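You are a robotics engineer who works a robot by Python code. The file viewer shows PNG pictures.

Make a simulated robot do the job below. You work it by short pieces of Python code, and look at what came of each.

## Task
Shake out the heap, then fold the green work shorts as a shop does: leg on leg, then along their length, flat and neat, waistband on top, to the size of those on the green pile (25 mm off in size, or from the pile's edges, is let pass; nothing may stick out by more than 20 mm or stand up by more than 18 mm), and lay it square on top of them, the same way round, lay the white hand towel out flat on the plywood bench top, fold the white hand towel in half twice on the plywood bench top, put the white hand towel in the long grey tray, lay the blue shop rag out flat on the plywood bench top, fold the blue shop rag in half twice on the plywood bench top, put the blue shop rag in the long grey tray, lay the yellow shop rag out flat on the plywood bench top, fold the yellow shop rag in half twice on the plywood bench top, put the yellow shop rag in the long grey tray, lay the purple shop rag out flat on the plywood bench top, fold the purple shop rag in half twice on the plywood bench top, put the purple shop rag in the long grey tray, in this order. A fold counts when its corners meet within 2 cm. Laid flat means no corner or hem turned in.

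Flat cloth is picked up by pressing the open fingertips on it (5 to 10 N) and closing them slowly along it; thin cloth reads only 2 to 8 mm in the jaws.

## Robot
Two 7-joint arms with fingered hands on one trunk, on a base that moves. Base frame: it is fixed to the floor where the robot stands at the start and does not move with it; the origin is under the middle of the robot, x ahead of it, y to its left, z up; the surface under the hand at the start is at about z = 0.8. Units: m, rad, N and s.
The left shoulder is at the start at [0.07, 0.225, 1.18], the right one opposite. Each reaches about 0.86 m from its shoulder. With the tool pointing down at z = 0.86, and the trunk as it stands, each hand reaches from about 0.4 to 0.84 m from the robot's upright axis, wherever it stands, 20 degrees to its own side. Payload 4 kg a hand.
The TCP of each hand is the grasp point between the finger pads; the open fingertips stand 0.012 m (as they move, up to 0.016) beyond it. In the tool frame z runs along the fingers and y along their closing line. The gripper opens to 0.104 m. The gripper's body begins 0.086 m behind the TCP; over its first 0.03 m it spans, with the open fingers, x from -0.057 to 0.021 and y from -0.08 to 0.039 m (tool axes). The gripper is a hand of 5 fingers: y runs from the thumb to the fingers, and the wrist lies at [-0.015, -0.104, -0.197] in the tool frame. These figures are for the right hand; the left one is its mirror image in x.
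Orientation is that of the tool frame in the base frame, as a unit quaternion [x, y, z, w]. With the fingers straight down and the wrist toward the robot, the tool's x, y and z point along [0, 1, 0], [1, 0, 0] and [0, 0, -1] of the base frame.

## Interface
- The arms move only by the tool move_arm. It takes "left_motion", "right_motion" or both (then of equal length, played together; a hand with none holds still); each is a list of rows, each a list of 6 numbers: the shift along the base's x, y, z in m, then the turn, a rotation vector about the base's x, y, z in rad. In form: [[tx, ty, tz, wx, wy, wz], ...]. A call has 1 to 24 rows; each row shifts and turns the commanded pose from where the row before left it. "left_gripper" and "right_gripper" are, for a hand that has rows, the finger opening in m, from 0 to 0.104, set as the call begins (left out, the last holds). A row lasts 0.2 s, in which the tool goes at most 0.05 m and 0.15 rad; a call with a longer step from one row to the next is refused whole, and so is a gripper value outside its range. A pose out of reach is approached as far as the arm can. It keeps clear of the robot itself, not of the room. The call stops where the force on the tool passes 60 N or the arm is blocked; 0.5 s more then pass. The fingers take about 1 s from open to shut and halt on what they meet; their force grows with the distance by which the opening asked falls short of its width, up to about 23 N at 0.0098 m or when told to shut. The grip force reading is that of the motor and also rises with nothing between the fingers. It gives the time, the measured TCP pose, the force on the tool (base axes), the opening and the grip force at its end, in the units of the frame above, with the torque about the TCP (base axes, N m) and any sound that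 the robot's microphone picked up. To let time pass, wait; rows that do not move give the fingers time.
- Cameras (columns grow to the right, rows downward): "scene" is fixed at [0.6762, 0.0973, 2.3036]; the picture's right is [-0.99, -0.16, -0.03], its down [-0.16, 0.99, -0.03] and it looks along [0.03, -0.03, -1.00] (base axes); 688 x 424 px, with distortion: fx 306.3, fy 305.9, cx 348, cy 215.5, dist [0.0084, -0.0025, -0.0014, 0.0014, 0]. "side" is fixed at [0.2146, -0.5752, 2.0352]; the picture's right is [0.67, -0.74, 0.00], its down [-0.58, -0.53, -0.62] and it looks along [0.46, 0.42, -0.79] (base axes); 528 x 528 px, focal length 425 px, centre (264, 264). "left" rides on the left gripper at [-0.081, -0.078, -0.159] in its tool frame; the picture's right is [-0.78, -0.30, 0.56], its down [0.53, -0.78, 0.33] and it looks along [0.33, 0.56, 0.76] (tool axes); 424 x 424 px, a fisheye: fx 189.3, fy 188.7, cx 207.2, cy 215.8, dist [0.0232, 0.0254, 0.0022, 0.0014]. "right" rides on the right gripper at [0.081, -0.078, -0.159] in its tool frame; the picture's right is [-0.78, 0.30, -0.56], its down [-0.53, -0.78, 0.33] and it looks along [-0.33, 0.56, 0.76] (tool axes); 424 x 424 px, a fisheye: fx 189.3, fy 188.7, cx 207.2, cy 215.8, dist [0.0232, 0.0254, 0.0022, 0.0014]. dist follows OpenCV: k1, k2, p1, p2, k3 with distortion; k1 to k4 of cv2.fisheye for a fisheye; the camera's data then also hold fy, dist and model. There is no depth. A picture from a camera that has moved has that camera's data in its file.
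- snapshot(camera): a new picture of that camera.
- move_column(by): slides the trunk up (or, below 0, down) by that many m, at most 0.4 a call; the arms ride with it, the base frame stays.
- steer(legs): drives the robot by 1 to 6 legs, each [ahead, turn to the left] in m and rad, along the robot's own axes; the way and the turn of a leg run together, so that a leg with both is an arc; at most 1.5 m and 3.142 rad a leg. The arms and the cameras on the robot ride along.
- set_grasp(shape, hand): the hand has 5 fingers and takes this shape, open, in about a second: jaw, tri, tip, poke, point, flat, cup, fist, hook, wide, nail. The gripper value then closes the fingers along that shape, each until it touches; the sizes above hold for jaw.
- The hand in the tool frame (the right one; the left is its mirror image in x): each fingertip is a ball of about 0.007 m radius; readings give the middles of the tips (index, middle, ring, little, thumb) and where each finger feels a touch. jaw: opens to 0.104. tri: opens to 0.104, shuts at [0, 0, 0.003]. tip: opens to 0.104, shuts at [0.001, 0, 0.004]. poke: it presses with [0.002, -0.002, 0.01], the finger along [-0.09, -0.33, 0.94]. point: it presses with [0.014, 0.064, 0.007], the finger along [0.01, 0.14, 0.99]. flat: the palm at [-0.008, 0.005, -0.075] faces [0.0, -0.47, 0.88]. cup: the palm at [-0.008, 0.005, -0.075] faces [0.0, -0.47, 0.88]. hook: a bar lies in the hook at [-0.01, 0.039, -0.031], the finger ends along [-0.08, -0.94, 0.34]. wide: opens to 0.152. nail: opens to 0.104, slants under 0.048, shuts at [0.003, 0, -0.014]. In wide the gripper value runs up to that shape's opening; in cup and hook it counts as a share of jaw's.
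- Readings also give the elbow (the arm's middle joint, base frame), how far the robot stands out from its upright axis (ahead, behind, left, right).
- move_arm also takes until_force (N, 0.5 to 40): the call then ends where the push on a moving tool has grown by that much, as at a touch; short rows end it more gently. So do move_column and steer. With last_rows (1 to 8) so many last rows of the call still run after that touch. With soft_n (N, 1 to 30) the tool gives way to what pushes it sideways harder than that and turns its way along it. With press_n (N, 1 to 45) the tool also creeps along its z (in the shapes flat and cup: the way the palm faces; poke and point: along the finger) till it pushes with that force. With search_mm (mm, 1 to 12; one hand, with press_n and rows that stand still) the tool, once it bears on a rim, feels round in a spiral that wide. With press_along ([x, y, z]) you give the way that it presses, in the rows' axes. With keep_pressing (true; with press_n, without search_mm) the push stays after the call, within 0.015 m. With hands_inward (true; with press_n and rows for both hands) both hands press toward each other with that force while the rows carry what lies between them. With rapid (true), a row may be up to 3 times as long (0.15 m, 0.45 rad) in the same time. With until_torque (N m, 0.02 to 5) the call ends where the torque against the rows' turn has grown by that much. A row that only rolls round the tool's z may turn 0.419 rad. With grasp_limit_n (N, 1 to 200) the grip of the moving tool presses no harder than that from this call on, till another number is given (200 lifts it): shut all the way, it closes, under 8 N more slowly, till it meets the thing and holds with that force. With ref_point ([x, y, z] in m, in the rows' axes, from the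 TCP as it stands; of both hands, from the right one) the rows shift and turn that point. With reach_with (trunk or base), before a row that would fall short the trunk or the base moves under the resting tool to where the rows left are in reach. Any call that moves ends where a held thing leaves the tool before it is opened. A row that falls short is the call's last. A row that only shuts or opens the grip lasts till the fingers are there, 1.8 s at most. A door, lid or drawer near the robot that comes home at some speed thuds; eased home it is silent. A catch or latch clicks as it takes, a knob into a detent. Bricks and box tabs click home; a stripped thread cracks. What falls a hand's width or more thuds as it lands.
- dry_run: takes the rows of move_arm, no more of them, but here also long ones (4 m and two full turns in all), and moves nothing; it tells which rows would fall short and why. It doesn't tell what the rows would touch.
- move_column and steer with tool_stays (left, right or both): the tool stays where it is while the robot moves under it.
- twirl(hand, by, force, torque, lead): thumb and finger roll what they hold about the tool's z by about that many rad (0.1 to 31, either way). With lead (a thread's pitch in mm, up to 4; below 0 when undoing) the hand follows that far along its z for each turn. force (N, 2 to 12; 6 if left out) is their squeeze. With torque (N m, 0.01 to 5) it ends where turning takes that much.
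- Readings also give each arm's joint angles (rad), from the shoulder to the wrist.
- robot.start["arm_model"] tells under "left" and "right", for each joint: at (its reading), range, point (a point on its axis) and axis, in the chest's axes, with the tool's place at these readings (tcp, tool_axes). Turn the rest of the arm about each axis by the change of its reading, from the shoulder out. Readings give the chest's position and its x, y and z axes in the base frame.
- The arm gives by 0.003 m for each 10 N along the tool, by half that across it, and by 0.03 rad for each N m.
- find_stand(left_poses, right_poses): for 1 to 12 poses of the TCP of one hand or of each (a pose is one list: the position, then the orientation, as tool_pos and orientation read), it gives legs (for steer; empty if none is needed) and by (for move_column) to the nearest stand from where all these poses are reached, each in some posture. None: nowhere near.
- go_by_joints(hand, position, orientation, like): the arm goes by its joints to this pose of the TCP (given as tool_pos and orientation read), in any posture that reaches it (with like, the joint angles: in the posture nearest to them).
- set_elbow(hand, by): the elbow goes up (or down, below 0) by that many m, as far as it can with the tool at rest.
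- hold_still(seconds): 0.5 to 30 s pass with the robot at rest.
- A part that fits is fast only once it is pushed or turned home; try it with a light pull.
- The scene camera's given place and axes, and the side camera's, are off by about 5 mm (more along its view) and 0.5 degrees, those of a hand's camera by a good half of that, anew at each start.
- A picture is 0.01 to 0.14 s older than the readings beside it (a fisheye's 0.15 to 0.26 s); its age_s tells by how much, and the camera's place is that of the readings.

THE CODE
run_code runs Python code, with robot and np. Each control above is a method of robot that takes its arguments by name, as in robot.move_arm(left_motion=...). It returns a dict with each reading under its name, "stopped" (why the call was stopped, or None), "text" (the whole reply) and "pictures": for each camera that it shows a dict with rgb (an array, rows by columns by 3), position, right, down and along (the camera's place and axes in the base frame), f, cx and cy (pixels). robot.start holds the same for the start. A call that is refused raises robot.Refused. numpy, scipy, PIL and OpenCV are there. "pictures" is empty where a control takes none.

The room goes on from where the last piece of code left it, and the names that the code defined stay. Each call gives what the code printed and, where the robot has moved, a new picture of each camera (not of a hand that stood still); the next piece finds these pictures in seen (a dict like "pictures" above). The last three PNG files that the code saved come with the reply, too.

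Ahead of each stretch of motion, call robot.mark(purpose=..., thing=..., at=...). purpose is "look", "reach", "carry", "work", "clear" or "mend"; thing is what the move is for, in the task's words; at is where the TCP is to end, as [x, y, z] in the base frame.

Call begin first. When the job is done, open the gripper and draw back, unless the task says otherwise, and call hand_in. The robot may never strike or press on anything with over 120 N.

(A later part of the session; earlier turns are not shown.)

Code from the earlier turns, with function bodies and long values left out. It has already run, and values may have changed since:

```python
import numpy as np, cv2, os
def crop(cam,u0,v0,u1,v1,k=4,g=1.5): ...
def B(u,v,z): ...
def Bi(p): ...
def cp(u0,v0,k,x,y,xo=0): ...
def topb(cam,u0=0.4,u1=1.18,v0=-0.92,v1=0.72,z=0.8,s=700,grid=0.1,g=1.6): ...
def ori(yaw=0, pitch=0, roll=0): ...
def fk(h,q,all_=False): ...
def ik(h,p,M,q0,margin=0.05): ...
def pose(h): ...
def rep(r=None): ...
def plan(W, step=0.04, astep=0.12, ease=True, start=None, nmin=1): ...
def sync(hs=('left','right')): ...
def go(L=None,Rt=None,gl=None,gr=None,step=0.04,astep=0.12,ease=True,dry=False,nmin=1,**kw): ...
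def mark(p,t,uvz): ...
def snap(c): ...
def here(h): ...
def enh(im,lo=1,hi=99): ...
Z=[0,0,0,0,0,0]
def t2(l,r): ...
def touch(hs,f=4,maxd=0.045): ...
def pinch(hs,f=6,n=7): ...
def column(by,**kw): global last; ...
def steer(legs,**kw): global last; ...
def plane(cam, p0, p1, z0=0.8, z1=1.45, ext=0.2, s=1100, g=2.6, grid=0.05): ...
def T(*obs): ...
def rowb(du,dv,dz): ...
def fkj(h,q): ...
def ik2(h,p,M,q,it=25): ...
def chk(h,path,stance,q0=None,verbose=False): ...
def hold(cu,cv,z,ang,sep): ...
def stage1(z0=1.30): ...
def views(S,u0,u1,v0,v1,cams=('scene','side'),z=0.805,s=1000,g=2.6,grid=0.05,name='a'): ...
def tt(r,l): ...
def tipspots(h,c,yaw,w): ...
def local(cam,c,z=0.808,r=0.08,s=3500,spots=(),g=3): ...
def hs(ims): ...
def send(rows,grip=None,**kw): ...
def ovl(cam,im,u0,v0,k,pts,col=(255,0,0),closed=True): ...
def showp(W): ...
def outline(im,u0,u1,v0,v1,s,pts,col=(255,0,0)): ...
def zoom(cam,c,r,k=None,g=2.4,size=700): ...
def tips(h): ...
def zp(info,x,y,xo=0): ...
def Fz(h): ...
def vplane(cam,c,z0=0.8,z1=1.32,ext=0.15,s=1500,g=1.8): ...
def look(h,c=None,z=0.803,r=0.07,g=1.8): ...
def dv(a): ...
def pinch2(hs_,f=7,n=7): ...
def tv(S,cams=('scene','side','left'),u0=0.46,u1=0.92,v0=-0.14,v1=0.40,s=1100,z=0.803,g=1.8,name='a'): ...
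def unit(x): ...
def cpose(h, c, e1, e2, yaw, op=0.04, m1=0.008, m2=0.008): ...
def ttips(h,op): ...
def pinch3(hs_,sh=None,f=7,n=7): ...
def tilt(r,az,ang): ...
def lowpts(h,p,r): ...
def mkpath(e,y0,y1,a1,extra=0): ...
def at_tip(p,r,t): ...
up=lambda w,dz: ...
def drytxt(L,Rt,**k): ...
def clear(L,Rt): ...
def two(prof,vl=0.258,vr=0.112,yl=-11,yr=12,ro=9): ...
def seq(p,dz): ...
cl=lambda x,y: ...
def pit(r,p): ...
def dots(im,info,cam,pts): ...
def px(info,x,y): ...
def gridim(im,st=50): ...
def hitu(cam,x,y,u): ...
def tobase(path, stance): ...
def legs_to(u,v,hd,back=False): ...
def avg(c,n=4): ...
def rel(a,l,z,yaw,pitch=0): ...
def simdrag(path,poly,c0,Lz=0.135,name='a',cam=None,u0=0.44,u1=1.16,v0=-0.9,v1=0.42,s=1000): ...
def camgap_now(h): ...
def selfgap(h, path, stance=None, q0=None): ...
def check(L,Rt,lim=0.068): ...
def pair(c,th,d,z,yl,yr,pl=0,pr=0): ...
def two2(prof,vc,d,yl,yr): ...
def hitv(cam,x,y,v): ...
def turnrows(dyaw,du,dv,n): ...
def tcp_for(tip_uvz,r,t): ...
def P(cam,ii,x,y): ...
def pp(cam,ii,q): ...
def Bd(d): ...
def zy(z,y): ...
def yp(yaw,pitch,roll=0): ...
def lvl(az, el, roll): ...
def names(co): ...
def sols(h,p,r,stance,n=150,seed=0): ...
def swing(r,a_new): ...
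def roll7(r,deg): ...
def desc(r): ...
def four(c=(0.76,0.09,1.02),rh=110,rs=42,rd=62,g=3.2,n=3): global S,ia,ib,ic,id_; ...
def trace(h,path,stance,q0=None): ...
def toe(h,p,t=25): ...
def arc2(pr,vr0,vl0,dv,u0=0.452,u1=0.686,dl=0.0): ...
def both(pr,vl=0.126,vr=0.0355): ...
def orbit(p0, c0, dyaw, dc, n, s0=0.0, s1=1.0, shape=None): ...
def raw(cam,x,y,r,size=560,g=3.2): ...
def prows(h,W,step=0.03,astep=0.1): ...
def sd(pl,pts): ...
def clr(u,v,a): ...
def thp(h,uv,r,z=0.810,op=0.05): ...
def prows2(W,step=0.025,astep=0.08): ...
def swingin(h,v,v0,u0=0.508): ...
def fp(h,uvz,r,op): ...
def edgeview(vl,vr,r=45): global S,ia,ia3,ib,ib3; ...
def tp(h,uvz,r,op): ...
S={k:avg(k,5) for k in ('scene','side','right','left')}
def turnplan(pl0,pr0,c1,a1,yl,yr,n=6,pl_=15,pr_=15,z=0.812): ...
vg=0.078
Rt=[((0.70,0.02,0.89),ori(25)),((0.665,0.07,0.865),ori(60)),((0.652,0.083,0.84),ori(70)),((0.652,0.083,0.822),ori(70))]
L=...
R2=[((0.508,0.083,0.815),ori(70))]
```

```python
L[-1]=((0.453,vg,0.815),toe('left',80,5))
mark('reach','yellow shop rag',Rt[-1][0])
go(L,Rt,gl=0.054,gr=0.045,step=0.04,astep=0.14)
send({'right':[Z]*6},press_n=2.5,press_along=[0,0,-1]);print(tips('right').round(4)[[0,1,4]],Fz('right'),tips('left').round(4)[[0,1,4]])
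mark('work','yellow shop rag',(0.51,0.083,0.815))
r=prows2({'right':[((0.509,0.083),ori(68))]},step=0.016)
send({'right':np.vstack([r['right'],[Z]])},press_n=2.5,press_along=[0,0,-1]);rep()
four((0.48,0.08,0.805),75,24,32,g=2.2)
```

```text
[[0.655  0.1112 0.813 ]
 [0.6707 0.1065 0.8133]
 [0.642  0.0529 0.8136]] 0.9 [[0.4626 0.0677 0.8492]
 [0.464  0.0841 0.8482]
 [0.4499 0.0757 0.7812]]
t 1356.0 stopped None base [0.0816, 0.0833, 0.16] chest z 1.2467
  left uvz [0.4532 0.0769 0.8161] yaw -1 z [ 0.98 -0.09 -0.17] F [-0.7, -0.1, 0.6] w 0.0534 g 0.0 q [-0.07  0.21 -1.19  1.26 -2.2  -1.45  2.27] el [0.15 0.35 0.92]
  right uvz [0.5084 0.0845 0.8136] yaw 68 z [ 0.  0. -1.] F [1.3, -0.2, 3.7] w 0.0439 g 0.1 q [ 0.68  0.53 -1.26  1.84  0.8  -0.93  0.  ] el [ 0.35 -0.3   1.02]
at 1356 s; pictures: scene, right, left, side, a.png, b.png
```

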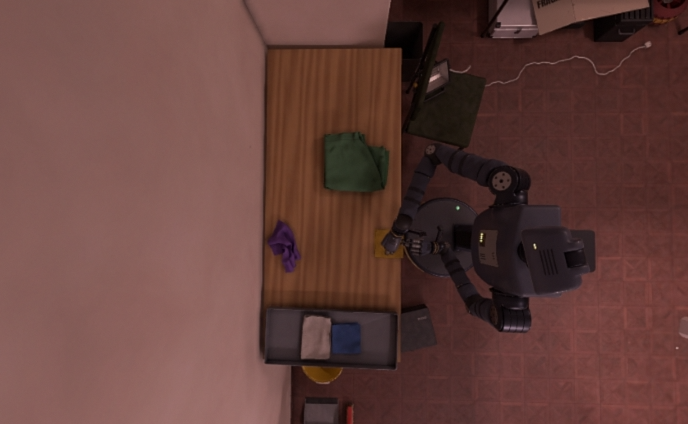

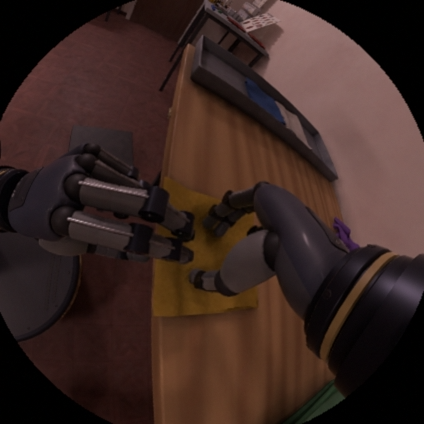

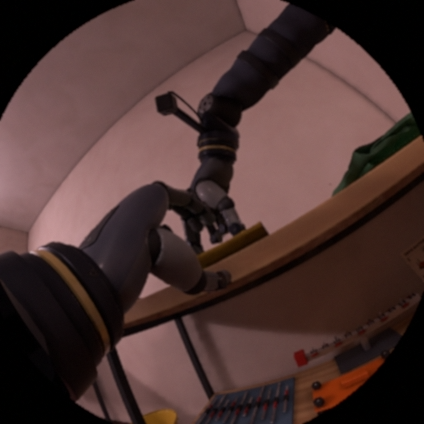

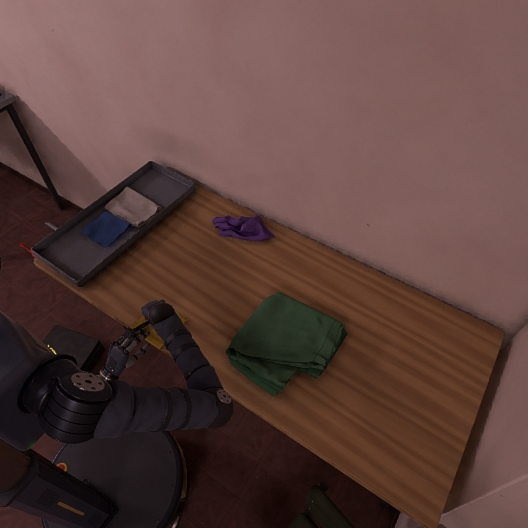

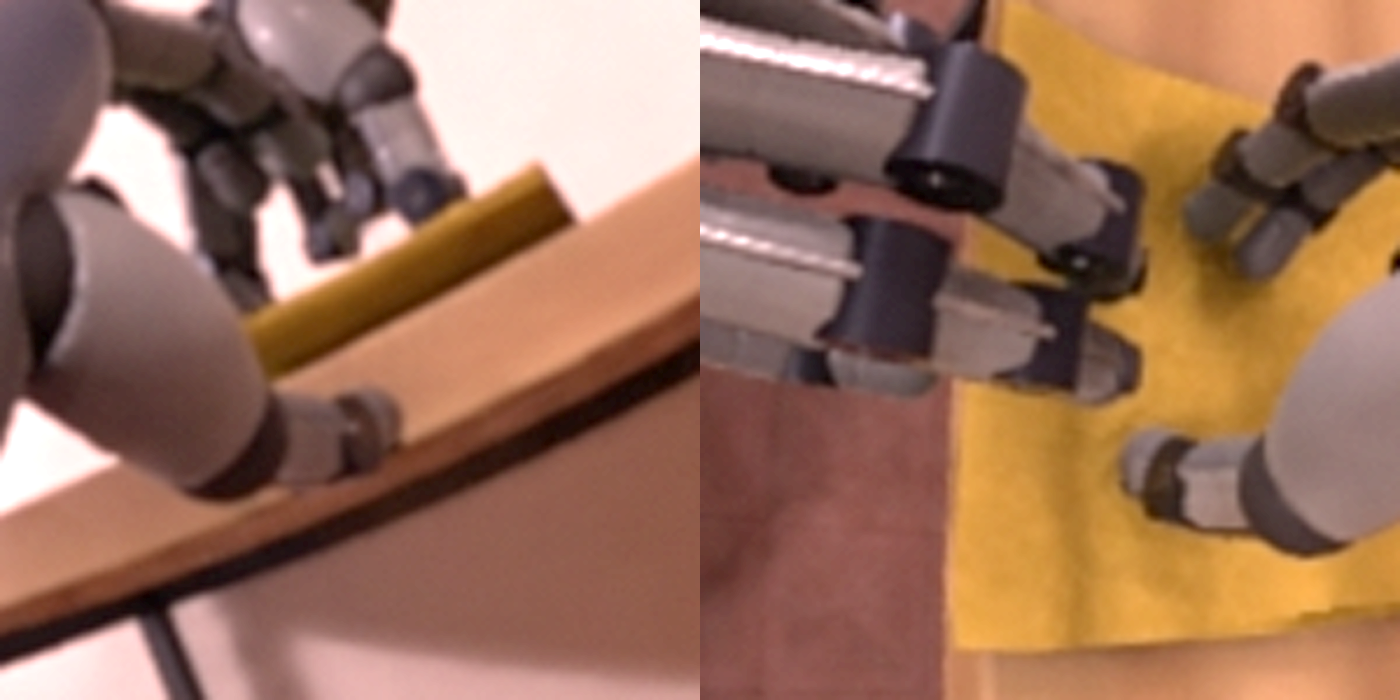

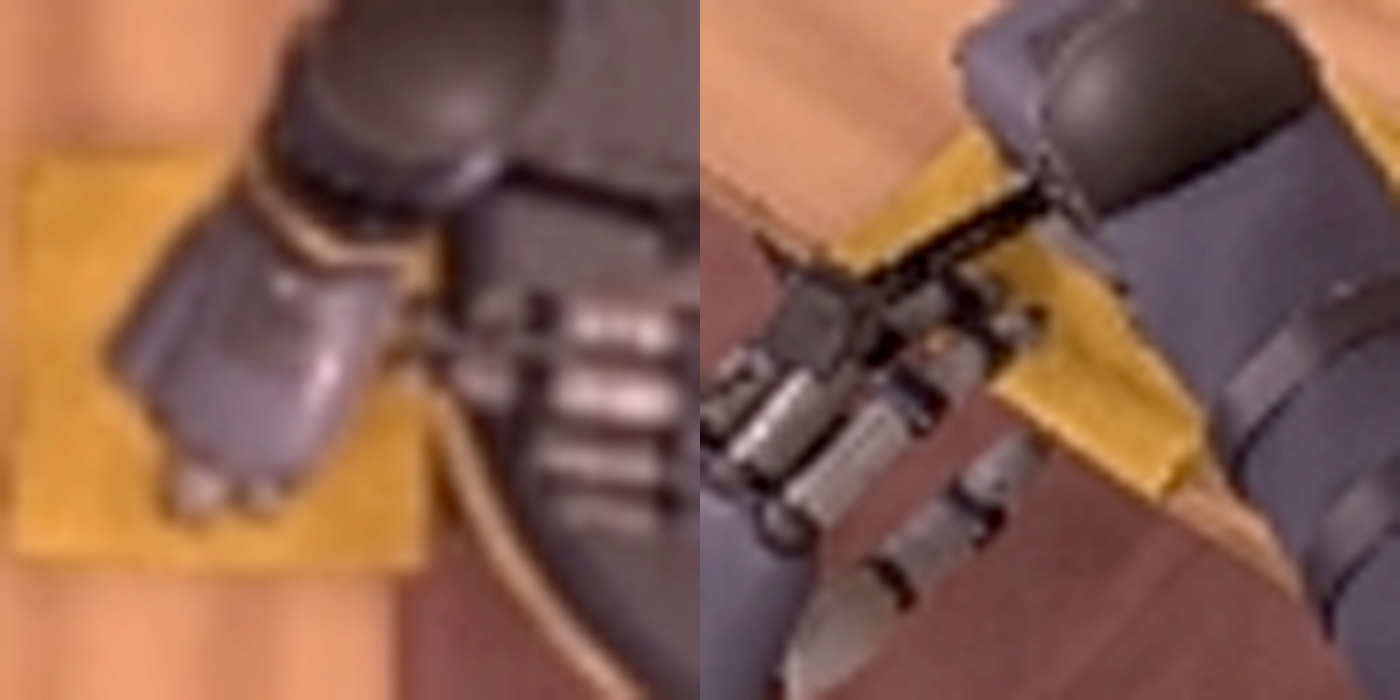

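```python
import inspect
rep()
print(tips('left')); print(tips('right'))
```

```text
t 1356.0 stopped None base [0.0816, 0.0833, 0.16] chest z 1.2467
  left uvz [0.4532 0.0769 0.8161] yaw -1 z [ 0.98 -0.09 -0.17] F [-0.7, -0.1, 0.6] w 0.0534 g 0.0 q [-0.07  0.21 -1.19  1.26 -2.2  -1.45  2.27] el [0.15 0.35 0.92]
  right uvz [0.5084 0.0845 0.8136] yaw 68 z [ 0.  0. -1.] F [1.3, -0.2, 3.7] w 0.0439 g 0.1 q [ 0.68  0.53 -1.26  1.84  0.8  -0.93  0.  ] el [ 0.35 -0.3   1.02]
[[0.4625298  0.06770967 0.84916154]
 [0.46391655 0.08414043 0.84824128]
 [0.40039429 0.10693163 0.81875783]
 [0.39436493 0.11913174 0.81852528]
 [0.44977127 0.07575882 0.78116036]]
[[0.51222258 0.11537243 0.80951436]
 [0.52828003 0.1086648  0.80983973]
 [0.52959815 0.06891577 0.86941159]
 [0.53852312 0.06351035 0.87562015]
 [0.49682077 0.05552146 0.81106884]]
at 1356 s; pictures: none, as the robot has not moved
```

```python
S={c:robot.snapshot(c)['pictures'][c] for c in ['scene','side','left','right']}
r=four((0.47,0.08,0.81),rh=110,rs=42,rd=62)
print(type(r))
```

```text
Traceback (most recent call last):
  File "code517", line 1, in <module>
    S={c:robot.snapshot(c)['pictures'][c] for c in ['scene','side','left','right']}
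         ~~~~~~~~~~~~~~^^^
TypeError: Robot.__getattr__.<locals>.call() takes 0 positional arguments but 1 was given
at 1356 s; pictures: none, as the robot has not moved
```

```python
S={c:robot.snapshot(camera=c)['pictures'][c] for c in ['scene','side','left','right']}
r=four((0.47,0.08,0.81),rh=110,rs=42,rd=62)
print(type(r))
import dis
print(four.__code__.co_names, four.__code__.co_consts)
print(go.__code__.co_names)
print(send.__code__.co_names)
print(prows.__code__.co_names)
```

```text
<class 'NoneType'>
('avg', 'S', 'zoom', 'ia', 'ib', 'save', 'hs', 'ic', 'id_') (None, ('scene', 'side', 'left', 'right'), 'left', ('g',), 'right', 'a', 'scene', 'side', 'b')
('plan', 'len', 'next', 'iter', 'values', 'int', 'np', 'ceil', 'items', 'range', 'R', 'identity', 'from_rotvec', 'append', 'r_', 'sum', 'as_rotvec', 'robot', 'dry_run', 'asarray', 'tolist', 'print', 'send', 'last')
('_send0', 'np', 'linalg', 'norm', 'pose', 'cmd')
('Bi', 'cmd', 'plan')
at 1356 s; pictures: a.png, b.png
```

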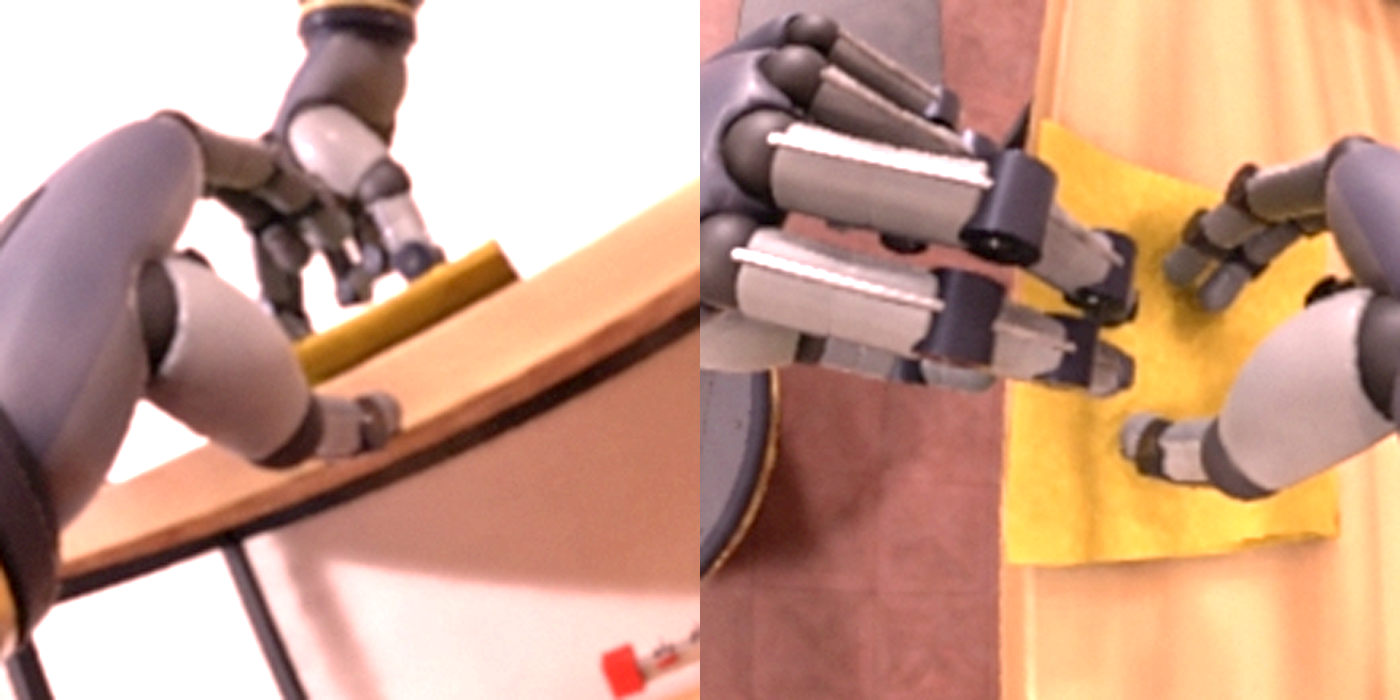

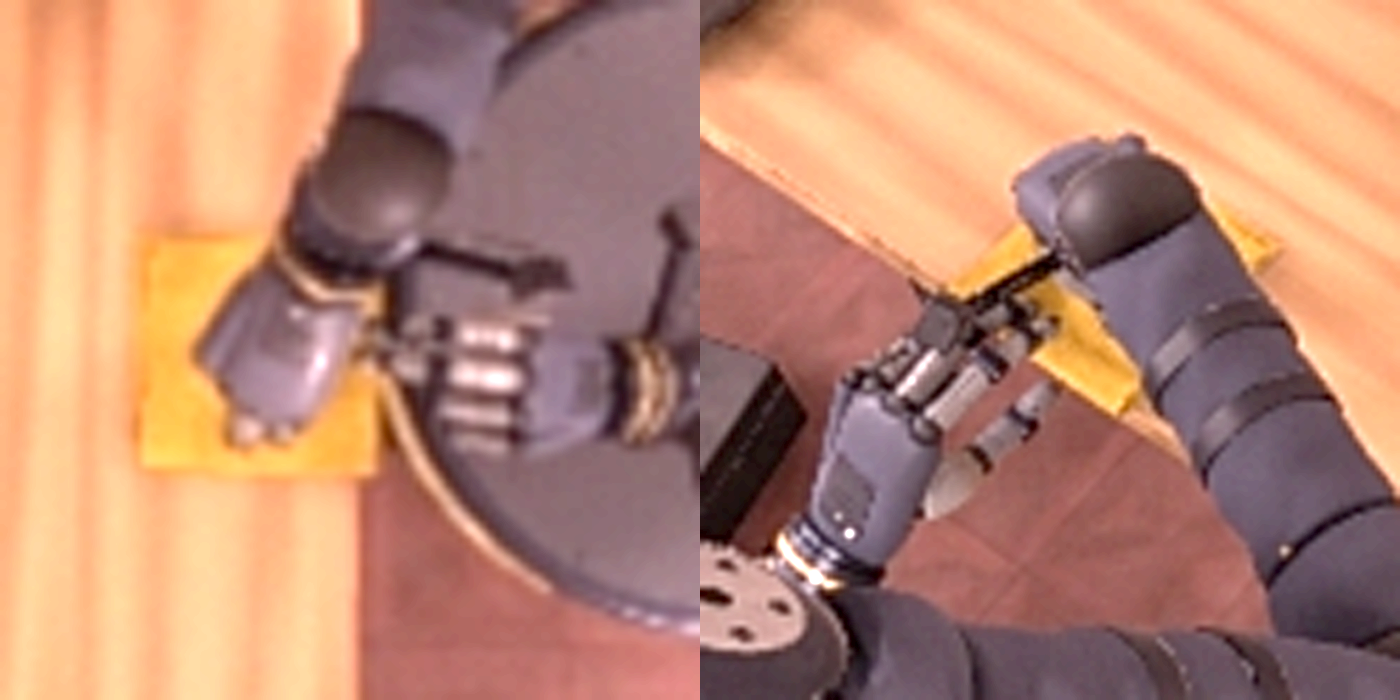

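```python
mark('work','yellow shop rag',(0.496,0.081,0.8136))
rows=[rowb(-0.004,-0.001,0)]*3
r=send({'right':rows},press_n=2.5,press_along=[0,0,-1])
rep(r)
four((0.47,0.08,0.81),rh=110,rs=42,rd=62)
```

```text
t 1357.0 stopped None base [0.0815, 0.0833, 0.16] chest z 1.2466
  left uvz [0.4532 0.0768 0.8162] yaw -1 z [ 0.98 -0.09 -0.17] F [0.3, 0.6, -0.8] w 0.0534 g 0.1 q [-0.07  0.21 -1.19  1.26 -2.2  -1.45  2.27] el [0.15 0.35 0.92]
  right uvz [0.498  0.0811 0.8123] yaw 68 z [ 0.  0. -1.] F [0.8, 0.1, 3.2] w 0.0461 g 0.0 q [ 0.66  0.55 -1.26  1.88  0.77 -0.93  0.02] el [ 0.35 -0.31  1.02]
at 1357 s; pictures: scene, right, side, a.png, b.png
```

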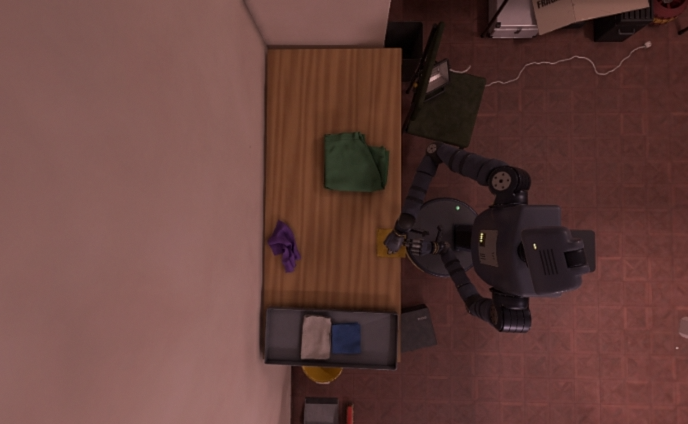

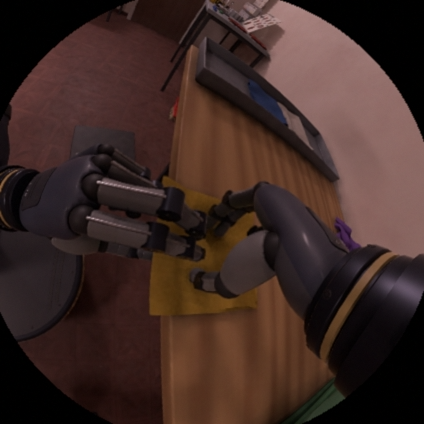

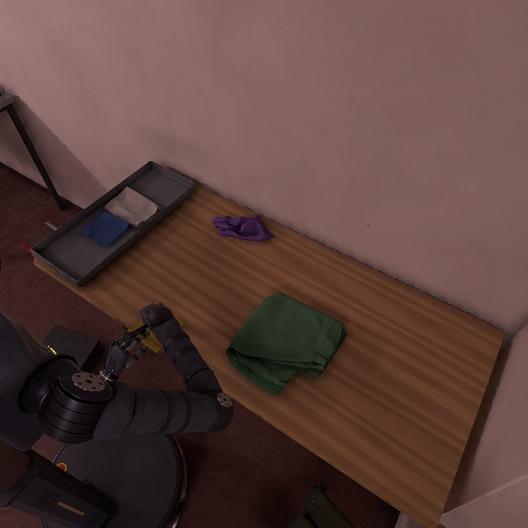

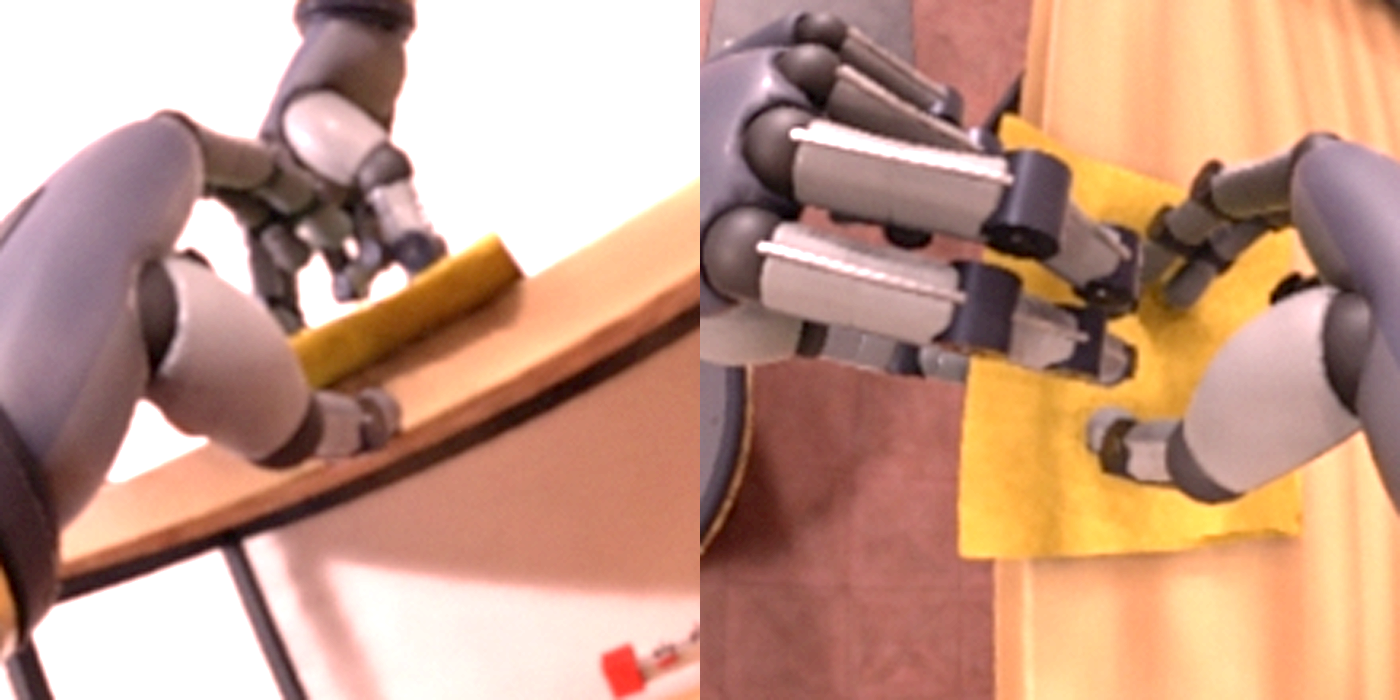

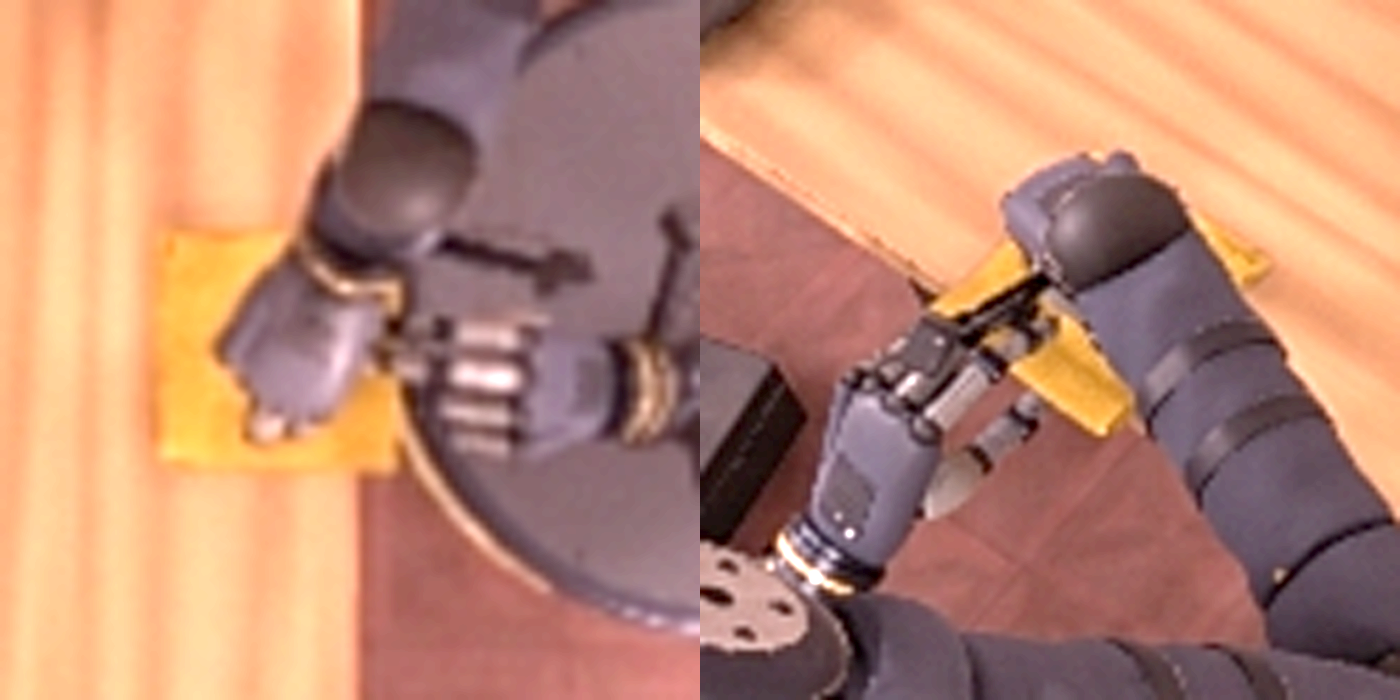

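```python
mark('reach','yellow shop rag',(0.453,0.077,0.811))
rows=[rowb(0,0,-0.001)]*5+[Z]*5
r=send({'left':rows},{'left':0.0},grasp_limit_n=8)
rep(r); print(tips('left')[[0,1,4]])
four((0.47,0.08,0.81),rh=110,rs=42,rd=62)
```

```text
t 1359.5 stopped None base [0.0815, 0.0833, 0.16] chest z 1.2466
  left uvz [0.4535 0.0756 0.8104] yaw -1 z [ 0.98 -0.09 -0.17] F [0.0, -0.5, -0.7] w 0.0 g 8.1 q [-0.06  0.2  -1.19  1.23 -2.2  -1.47  2.29] el [0.15 0.35 0.92]
  right uvz [0.4974 0.0807 0.8126] yaw 68 z [ 0.  0. -1.] F [0.2, 0.7, 2.5] w 0.0455 g 0.0 q [ 0.66  0.55 -1.26  1.88  0.77 -0.94  0.03] el [ 0.35 -0.31  1.02]
[[0.45802659 0.06486351 0.81353798]
 [0.46028131 0.0828465  0.81439739]
 [0.45619651 0.0745626  0.79854836]]
at 1360 s; pictures: scene, left, side, a.png, b.png
```

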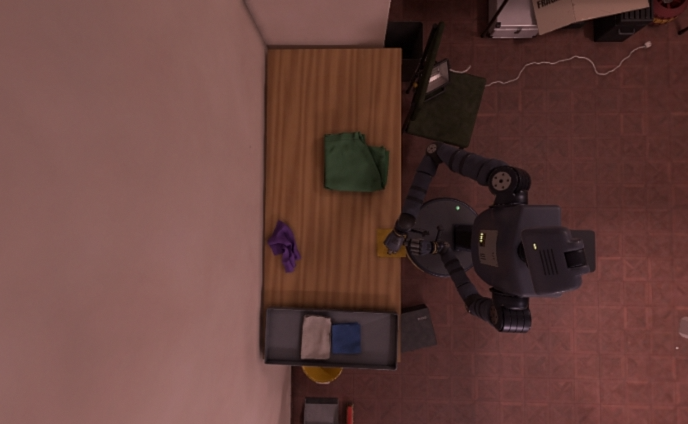

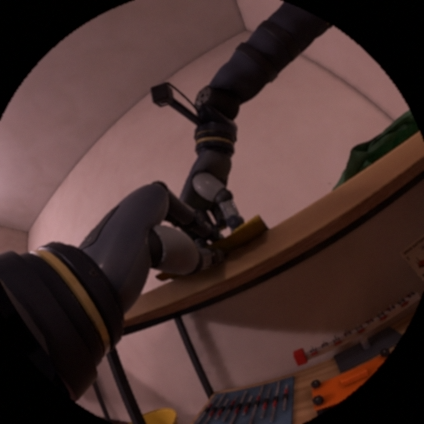

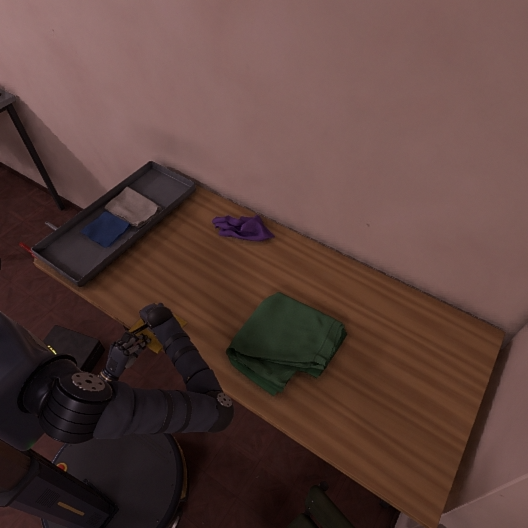

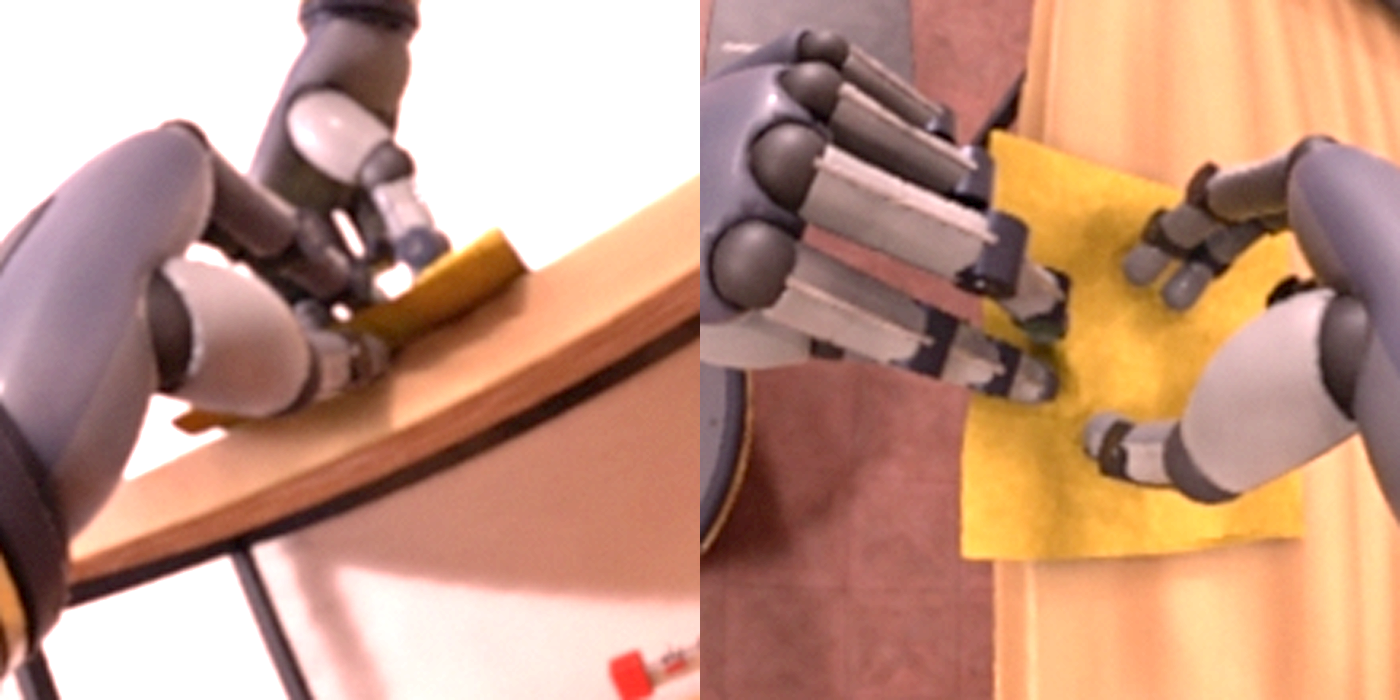

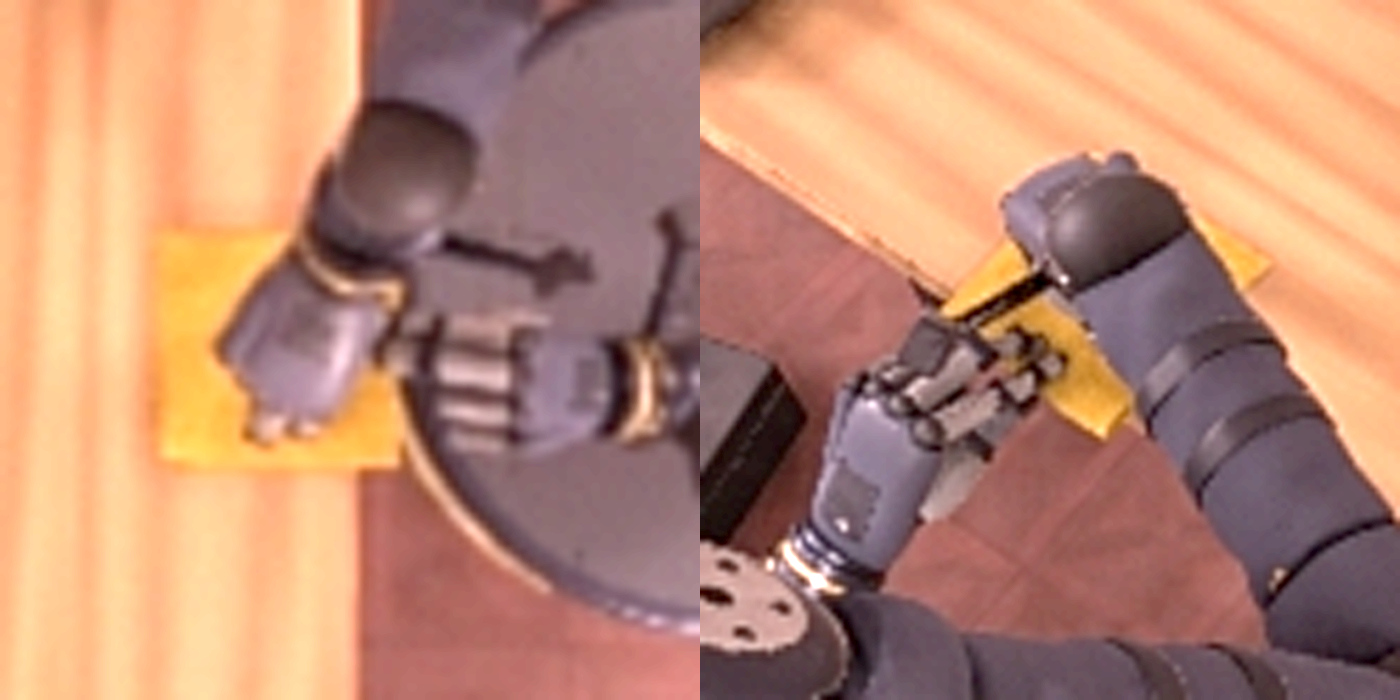

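```python
tl=lambda p: toe('left',p,5)
Rt1=[((0.503,0.081,0.835),ori(68)),((0.53,0.075,0.865),ori(66)),((0.575,0.04,0.905),ori(55)),((0.62,-0.08,0.96),ori(30))]
print(check(None,Rt1) if False else '')
try:
    print(check([((0.4535,0.0756,0.8104),tl(80))]*4,Rt1))
except Exception as e: print('chk',e)
go(None,Rt1,dry=True)
peel=[((0.456,0.076,0.845),tl(72)),((0.485,0.076,0.905),tl(52)),((0.55,0.085,0.965),tl(30))]
carry=[((0.56,0.2,0.995),tl(10)),((0.535,0.40,1.0),tl(-12)),((0.50,0.54,0.985),tl(-25))]
lay=[((0.455,0.54,0.96),tl(-28)),((0.455,0.54,0.925),tl(-33)),((0.49,0.54,0.90),tl(-38)),((0.535,0.54,0.878),tl(-42)),((0.575,0.54,0.858),tl(-45)),((0.615,0.54,0.843),tl(-45)),((0.628,0.54,0.835),tl(-45))]
for st in [(0.093,0.07,0.6,1.246),(0.093,0.07,0.6,1.28),(0.15,0.15,0,1.246),(0.2,0.2,-10,1.246)]:
    print(st, chk('left',peel+carry+lay+[((0.665,0.54,0.85),tl(-45)),((0.67,0.54,0.9),tl(-35))],st))
```

```text
every row is in reach | left cam/forearm [0.107, 0.107, 0.107, 0.107] | right cam/forearm [0.107, 0.107, 0.107, 0.107] | hands 0.008
False
dry 8 every row is in reach
right fingertips at the last pose, as now bent (base frame): [[0.641, 0.038, 0.957], [0.652, 0.024, 0.958], [0.634, -0.011, 1.017], [0.64, -0.02, 1.023], [0.601, -0.006, 0.958]]
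(0.093, 0.07, 0.6, 1.246) e0.000/0.000 x0.48 m0.69 | e0.000/0.000 x0.37 m0.48 | e0.000/0.000 x0.32 m0.27 | e0.000/0.000 x0.28 m0.15 | e0.000/0.000 x0.34 m0.11 | e0.000/0.000 x0.43 m0.28 | e0.000/0.000 x0.41 m0.37 | e0.000/0.000 x0.43 m0.44 | e0.000/0.000 x0.48 m0.38 | e0.000/0.000 x0.53 m0.33 | e0.000/0.000 x0.58 m0.33 | e0.000/0.000 x0.62 m0.41 | e0.000/0.000 x0.63 m0.44 | e0.042/0.042 x0.64 m0.19 | e0.000/0.000 x0.62 m0.45
(0.093, 0.07, 0.6, 1.28) e0.000/0.000 x0.52 m0.65 | e0.000/0.000 x0.40 m0.59 | e0.000/0.000 x0.33 m0.34 | e0.000/0.000 x0.29 m0.19 | e0.000/0.000 x0.35 m0.25 | e0.000/0.000 x0.43 m0.35 | e0.000/0.000 x0.42 m0.43 | e0.000/0.000 x0.44 m0.47 | e0.000/0.000 x0.49 m0.41 | e0.000/0.000 x0.54 m0.37 | e0.000/0.000 x0.59 m0.39 | e0.000/0.000 x0.63 m0.48 | e0.001/0.001 x0.64 m0.09 | e0.020/0.020 x0.64 m0.29 | e0.000/0.003 x0.62 m0.52
(0.15, 0.15, 0, 1.246) e0.000/0.000 x0.51 m0.50 | e0.000/0.000 x0.41 m0.49 | e0.000/0.000 x0.34 m0.21 | e0.000/0.000 x0.26 m0.08 | e0.048/0.048 x0.25 m0.04 | e0.001/0.068 x0.34 m0.04 | e0.000/0.001 x0.31 m0.04 | e0.001/0.001 x0.34 m0.04 | e0.000/0.000 x0.39 m0.05 | e0.000/0.000 x0.44 m0.06 | e0.000/0.000 x0.50 m0.11 | e0.000/0.000 x0.54 m0.18 | e0.000/0.000 x0.55 m0.20 | e0.000/0.000 x0.58 m0.27 | e0.000/0.000 x0.53 m0.16
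(0.2, 0.2, -10, 1.246) e0.000/0.000 x0.54 m0.38 | e0.000/0.000 x0.43 m0.40 | e0.000/0.000 x0.34 m0.17 | e0.018/0.018 x0.25 m0.04 | e0.094/0.094 x0.25 m0.04 | e0.002/0.099 x0.25 m0.04 | e0.013/0.013 x0.25 m0.04 | e0.000/0.000 x0.25 m0.06 | e0.000/0.000 x0.30 m0.10 | e0.000/0.000 x0.36 m0.11 | e0.000/0.000 x0.41 m0.14 | e0.000/0.000 x0.45 m0.17 | e0.000/0.000 x0.46 m0.19 | e0.000/0.000 x0.49 m0.21 | e0.000/0.000 x0.44 m0.16
at 1360 s; pictures: scene, side
```

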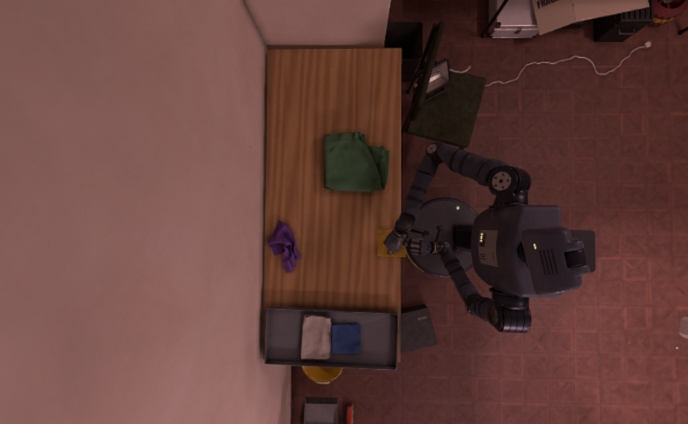

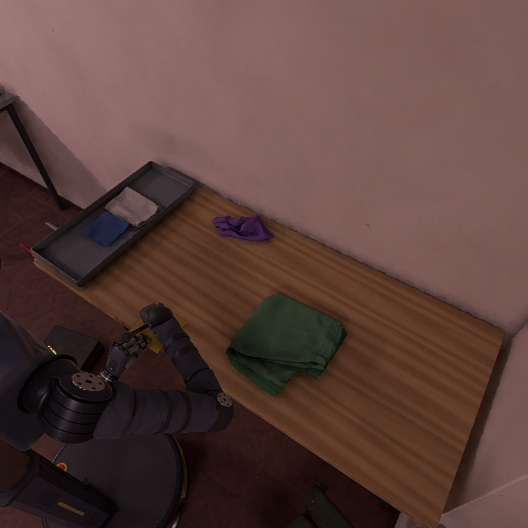

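```python
lay2=[((0.50,0.54,0.985),tl(-25))]+lay+[((0.665,0.54,0.85),tl(-45)),((0.67,0.54,0.9),tl(-35))]
for st in [(0.22,0.07,0,1.246),(0.22,0.06,-12,1.246),(0.22,0.06,-12,1.20),(0.18,0.07,0,1.246),(0.22,0.1,10,1.246)]:
    print(st, chk('left',lay2,st))
    for p,y in [(25,15),(35,15),(15,15)]:
        dr=[((0.92,0.54,0.87),ori(y,p)),((0.92,0.54,0.825),ori(y,p)),((1.0,0.54,0.825),ori(y,p)),((1.07,0.54,0.825),ori(y,p))]
        for cz in (1.246,1.15,1.08):
            print('   ',p,y,cz, chk('left',dr,(st[0],st[1],st[2],cz)))
```

```text
(0.22, 0.07, 0, 1.246) e0.000/0.027 x0.34 m0.14 | e0.000/0.000 x0.33 m0.16 | e0.000/0.000 x0.35 m0.20 | e0.000/0.000 x0.39 m0.16 | e0.000/0.000 x0.44 m0.10 | e0.000/0.000 x0.48 m0.06 | e0.014/0.014 x0.50 m0.04 | e0.024/0.024 x0.50 m0.04 | e0.033/0.033 x0.51 m0.04 | e0.000/0.006 x0.51 m0.14
    25 15 1.246 e0.000/0.000 x0.56 m1.13 | e0.000/0.000 x0.58 m0.99 | e0.002/0.002 x0.64 m0.13 | e0.073/0.073 x0.64 m0.11
    25 15 1.15 e0.000/0.000 x0.52 m1.15 | e0.000/0.000 x0.54 m1.23 | e0.000/0.000 x0.61 m0.75 | e0.026/0.026 x0.64 m0.04
    25 15 1.08 e0.000/0.000 x0.51 m1.07 | e0.000/0.000 x0.52 m1.12 | e0.000/0.000 x0.59 m0.91 | e0.010/0.010 x0.64 m0.10
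    35 15 1.246 e0.000/0.000 x0.55 m1.14 | e0.000/0.000 x0.58 m0.99 | e0.000/0.000 x0.64 m0.21 | e0.059/0.059 x0.64 m0.18
    35 15 1.15 e0.000/0.000 x0.51 m1.10 | e0.000/0.000 x0.53 m1.20 | e0.000/0.000 x0.60 m0.83 | e0.019/0.019 x0.64 m0.29
    35 15 1.08 e0.000/0.000 x0.49 m1.00 | e0.000/0.000 x0.51 m1.06 | e0.000/0.000 x0.58 m1.00 | e0.000/0.000 x0.64 m0.26
    15 15 1.246 e0.000/0.000 x0.57 m1.05 | e0.000/0.000 x0.59 m0.92 | e0.012/0.012 x0.64 m0.09 | e0.087/0.087 x0.64 m0.14
    15 15 1.15 e0.000/0.000 x0.54 m1.22 | e0.000/0.000 x0.55 m1.16 | e0.000/0.000 x0.62 m0.57 | e0.051/0.051 x0.64 m0.04
    15 15 1.08 e0.000/0.000 x0.53 m1.05 | e0.000/0.000 x0.54 m1.14 | e0.000/0.000 x0.61 m0.73 | e0.032/0.032 x0.64 m0.04
(0.22, 0.06, -12, 1.246) e0.000/0.027 x0.35 m0.19 | e0.000/0.000 x0.34 m0.20 | e0.000/0.000 x0.35 m0.31 | e0.000/0.000 x0.38 m0.36 | e0.000/0.000 x0.43 m0.36 | e0.000/0.000 x0.47 m0.31 | e0.000/0.000 x0.50 m0.14 | e0.000/0.000 x0.51 m0.07 | e0.000/0.000 x0.53 m0.04 | e0.000/0.000 x0.49 m0.33
    25 15 1.246 e0.000/0.000 x0.53 m1.21 | e0.000/0.000 x0.56 m1.14 | e0.000/0.000 x0.62 m0.65 | e0.032/0.032 x0.64 m0.04
    25 15 1.15 e0.000/0.000 x0.50 m1.02 | e0.000/0.000 x0.51 m1.10 | e0.000/0.000 x0.58 m0.98 | e0.000/0.000 x0.64 m0.27
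    25 15 1.08 e0.000/0.000 x0.48 m0.95 | e0.000/0.000 x0.49 m0.99 | e0.000/0.000 x0.56 m1.11 | e0.000/0.000 x0.62 m0.59
    35 15 1.246 e0.000/0.000 x0.53 m1.08 | e0.000/0.000 x0.56 m0.98 | e0.000/0.000 x0.62 m0.66 | e0.030/0.030 x0.64 m0.04
    35 15 1.15 e0.000/0.000 x0.49 m0.98 | e0.000/0.000 x0.51 m1.07 | e0.000/0.000 x0.57 m1.03 | e0.000/0.000 x0.63 m0.46
    35 15 1.08 e0.000/0.000 x0.47 m0.89 | e0.000/0.000 x0.48 m0.94 | e0.000/0.000 x0.55 m1.18 | e0.000/0.000 x0.61 m0.73
    15 15 1.246 e0.000/0.000 x0.54 m1.21 | e0.000/0.000 x0.56 m1.09 | e0.000/0.000 x0.63 m0.51 | e0.043/0.043 x0.64 m0.04
    15 15 1.15 e0.000/0.000 x0.51 m1.11 | e0.000/0.000 x0.53 m1.17 | e0.000/0.000 x0.59 m0.86 | e0.025/0.025 x0.64 m0.15
    15 15 1.08 e0.000/0.000 x0.50 m1.05 | e0.000/0.000 x0.51 m1.08 | e0.000/0.000 x0.58 m0.98 | e0.001/0.001 x0.64 m0.09
(0.22, 0.06, -12, 1.2) e0.000/0.042 x0.34 m0.07 | e0.000/0.000 x0.33 m0.07 | e0.000/0.000 x0.34 m0.18 | e0.000/0.000 x0.37 m0.26 | e0.000/0.000 x0.41 m0.29 | e0.000/0.000 x0.45 m0.31 | e0.000/0.000 x0.48 m0.31 | e0.000/0.000 x0.49 m0.25 | e0.000/0.000 x0.52 m0.19 | e0.000/0.000 x0.48 m0.24
    25 15 1.246 e0.000/0.000 x0.53 m1.21 | e0.000/0.000 x0.56 m1.14 | e0.000/0.000 x0.62 m0.65 | e0.032/0.032 x0.64 m0.04
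    25 15 1.15 e0.000/0.000 x0.50 m1.02 | e0.000/0.000 x0.51 m1.10 | e0.000/0.000 x0.58 m0.98 | e0.000/0.000 x0.64 m0.27
    25 15 1.08 e0.000/0.000 x0.48 m0.95 | e0.000/0.000 x0.49 m0.99 | e0.000/0.000 x0.56 m1.11 | e0.000/0.000 x0.62 m0.59
    35 15 1.246 e0.000/0.000 x0.53 m1.08 | e0.000/0.000 x0.56 m0.98 | e0.000/0.000 x0.62 m0.66 | e0.030/0.030 x0.64 m0.04
    35 15 1.15 e0.000/0.000 x0.49 m0.98 | e0.000/0.000 x0.51 m1.07 | e0.000/0.000 x0.57 m1.03 | e0.000/0.000 x0.63 m0.46
    35 15 1.08 e0.000/0.000 x0.47 m0.89 | e0.000/0.000 x0.48 m0.94 | e0.000/0.000 x0.55 m1.18 | e0.000/0.000 x0.61 m0.73
    15 15 1.246 e0.000/0.000 x0.54 m1.21 | e0.000/0.000 x0.56 m1.09 | e0.000/0.000 x0.63 m0.51 | e0.043/0.043 x0.64 m0.04
    15 15 1.15 e0.000/0.000 x0.51 m1.11 | e0.000/0.000 x0.53 m1.17 | e0.000/0.000 x0.59 m0.86 | e0.025/0.025 x0.64 m0.15
    15 15 1.08 e0.000/0.000 x0.50 m1.05 | e0.000/0.000 x0.51 m1.08 | e0.000/0.000 x0.58 m0.98 | e0.001/0.001 x0.64 m0.09
(0.18, 0.07, 0, 1.246) e0.000/0.018 x0.37 m0.08 | e0.000/0.000 x0.35 m0.12 | e0.000/0.000 x0.37 m0.14 | e0.000/0.000 x0.41 m0.09 | e0.000/0.000 x0.46 m0.04 | e0.004/0.004 x0.50 m0.04 | e0.030/0.030 x0.51 m0.04 | e0.041/0.041 x0.51 m0.04 | e0.054/0.054 x0.52 m0.04 | e0.001/0.027 x0.54 m0.04
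    25 15 1.246 e0.000/0.000 x0.59 m0.89 | e0.000/0.000 x0.61 m0.72 | e0.035/0.035 x0.64 m0.04 | e0.094/0.094 x0.64 m0.04
    25 15 1.15 e0.000/0.000 x0.56 m1.12 | e0.000/0.000 x0.57 m1.03 | e0.001/0.001 x0.64 m0.13 | e0.090/0.090 x0.64 m0.15
    25 15 1.08 e0.000/0.000 x0.54 m1.21 | e0.000/0.000 x0.55 m1.16 | e0.000/0.000 x0.62 m0.55 | e0.047/0.047 x0.64 m0.04
    35 15 1.246 e0.000/0.000 x0.59 m0.92 | e0.000/0.000 x0.61 m0.73 | e0.034/0.034 x0.64 m0.04 | e0.093/0.093 x0.64 m0.05
    35 15 1.15 e0.000/0.000 x0.55 m1.18 | e0.000/0.000 x0.56 m1.08 | e0.000/0.000 x0.63 m0.42 | e0.054/0.054 x0.64 m0.04
    35 15 1.08 e0.000/0.000 x0.53 m1.19 | e0.000/0.000 x0.54 m1.23 | e0.000/0.000 x0.61 m0.70 | e0.034/0.034 x0.64 m0.04
    15 15 1.246 e0.000/0.000 x0.60 m0.79 | e0.000/0.000 x0.62 m0.60 | e0.045/0.045 x0.64 m0.04 | e0.116/0.116 x0.64 m0.04
    15 15 1.15 e0.000/0.000 x0.58 m1.00 | e0.000/0.000 x0.59 m0.92 | e0.048/0.048 x0.64 m0.13 | e0.130/0.130 x0.64 m0.12
    15 15 1.08 e0.000/0.000 x0.57 m1.07 | e0.000/0.000 x0.57 m1.03 | e0.003/0.003 x0.64 m0.09 | e0.067/0.067 x0.64 m0.04
(0.22, 0.1, 10, 1.246) e0.000/0.021 x0.34 m0.36 | e0.000/0.000 x0.32 m0.29 | e0.000/0.000 x0.34 m0.37 | e0.000/0.000 x0.39 m0.36 | e0.000/0.000 x0.44 m0.08 | e0.014/0.014 x0.47 m0.04 | e0.041/0.041 x0.48 m0.04 | e0.052/0.052 x0.48 m0.04 | e0.059/0.059 x0.49 m0.04 | e0.011/0.035 x0.51 m0.04
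    25 15 1.246 e0.000/0.000 x0.58 m0.99 | e0.000/0.000 x0.60 m0.83 | e0.038/0.038 x0.64 m0.11 | e0.123/0.123 x0.64 m0.12
    25 15 1.15 e0.000/0.000 x0.54 m1.07 | e0.000/0.000 x0.56 m1.03 | e0.000/0.000 x0.63 m0.47 | e0.051/0.051 x0.64 m0.04
    25 15 1.08 e0.000/0.000 x0.53 m1.09 | e0.000/0.000 x0.54 m1.07 | e0.000/0.000 x0.61 m0.69 | e0.035/0.035 x0.64 m0.04
    35 15 1.246 e0.000/0.000 x0.57 m0.98 | e0.000/0.000 x0.60 m0.84 | e0.021/0.021 x0.64 m0.14 | e0.113/0.113 x0.64 m0.13
    35 15 1.15 e0.000/0.000 x0.53 m1.09 | e0.000/0.000 x0.55 m1.03 | e0.000/0.000 x0.62 m0.59 | e0.050/0.050 x0.64 m0.12
    35 15 1.08 e0.000/0.000 x0.52 m1.11 | e0.000/0.000 x0.53 m1.09 | e0.000/0.000 x0.60 m0.81 | e0.057/0.057 x0.64 m0.12
    15 15 1.246 e0.000/0.000 x0.59 m0.89 | e0.000/0.000 x0.61 m0.74 | e0.034/0.034 x0.64 m0.04 | e0.101/0.101 x0.64 m0.04
    15 15 1.15 e0.000/0.000 x0.56 m1.01 | e0.000/0.000 x0.57 m0.98 | e0.005/0.005 x0.64 m0.09 | e0.068/0.068 x0.64 m0.04
    15 15 1.08 e0.000/0.000 x0.55 m1.00 | e0.000/0.000 x0.56 m1.00 | e0.000/0.000 x0.63 m0.41 | e0.057/0.057 x0.64 m0.04
at 1360 s; pictures: none, as the robot has not moved
```

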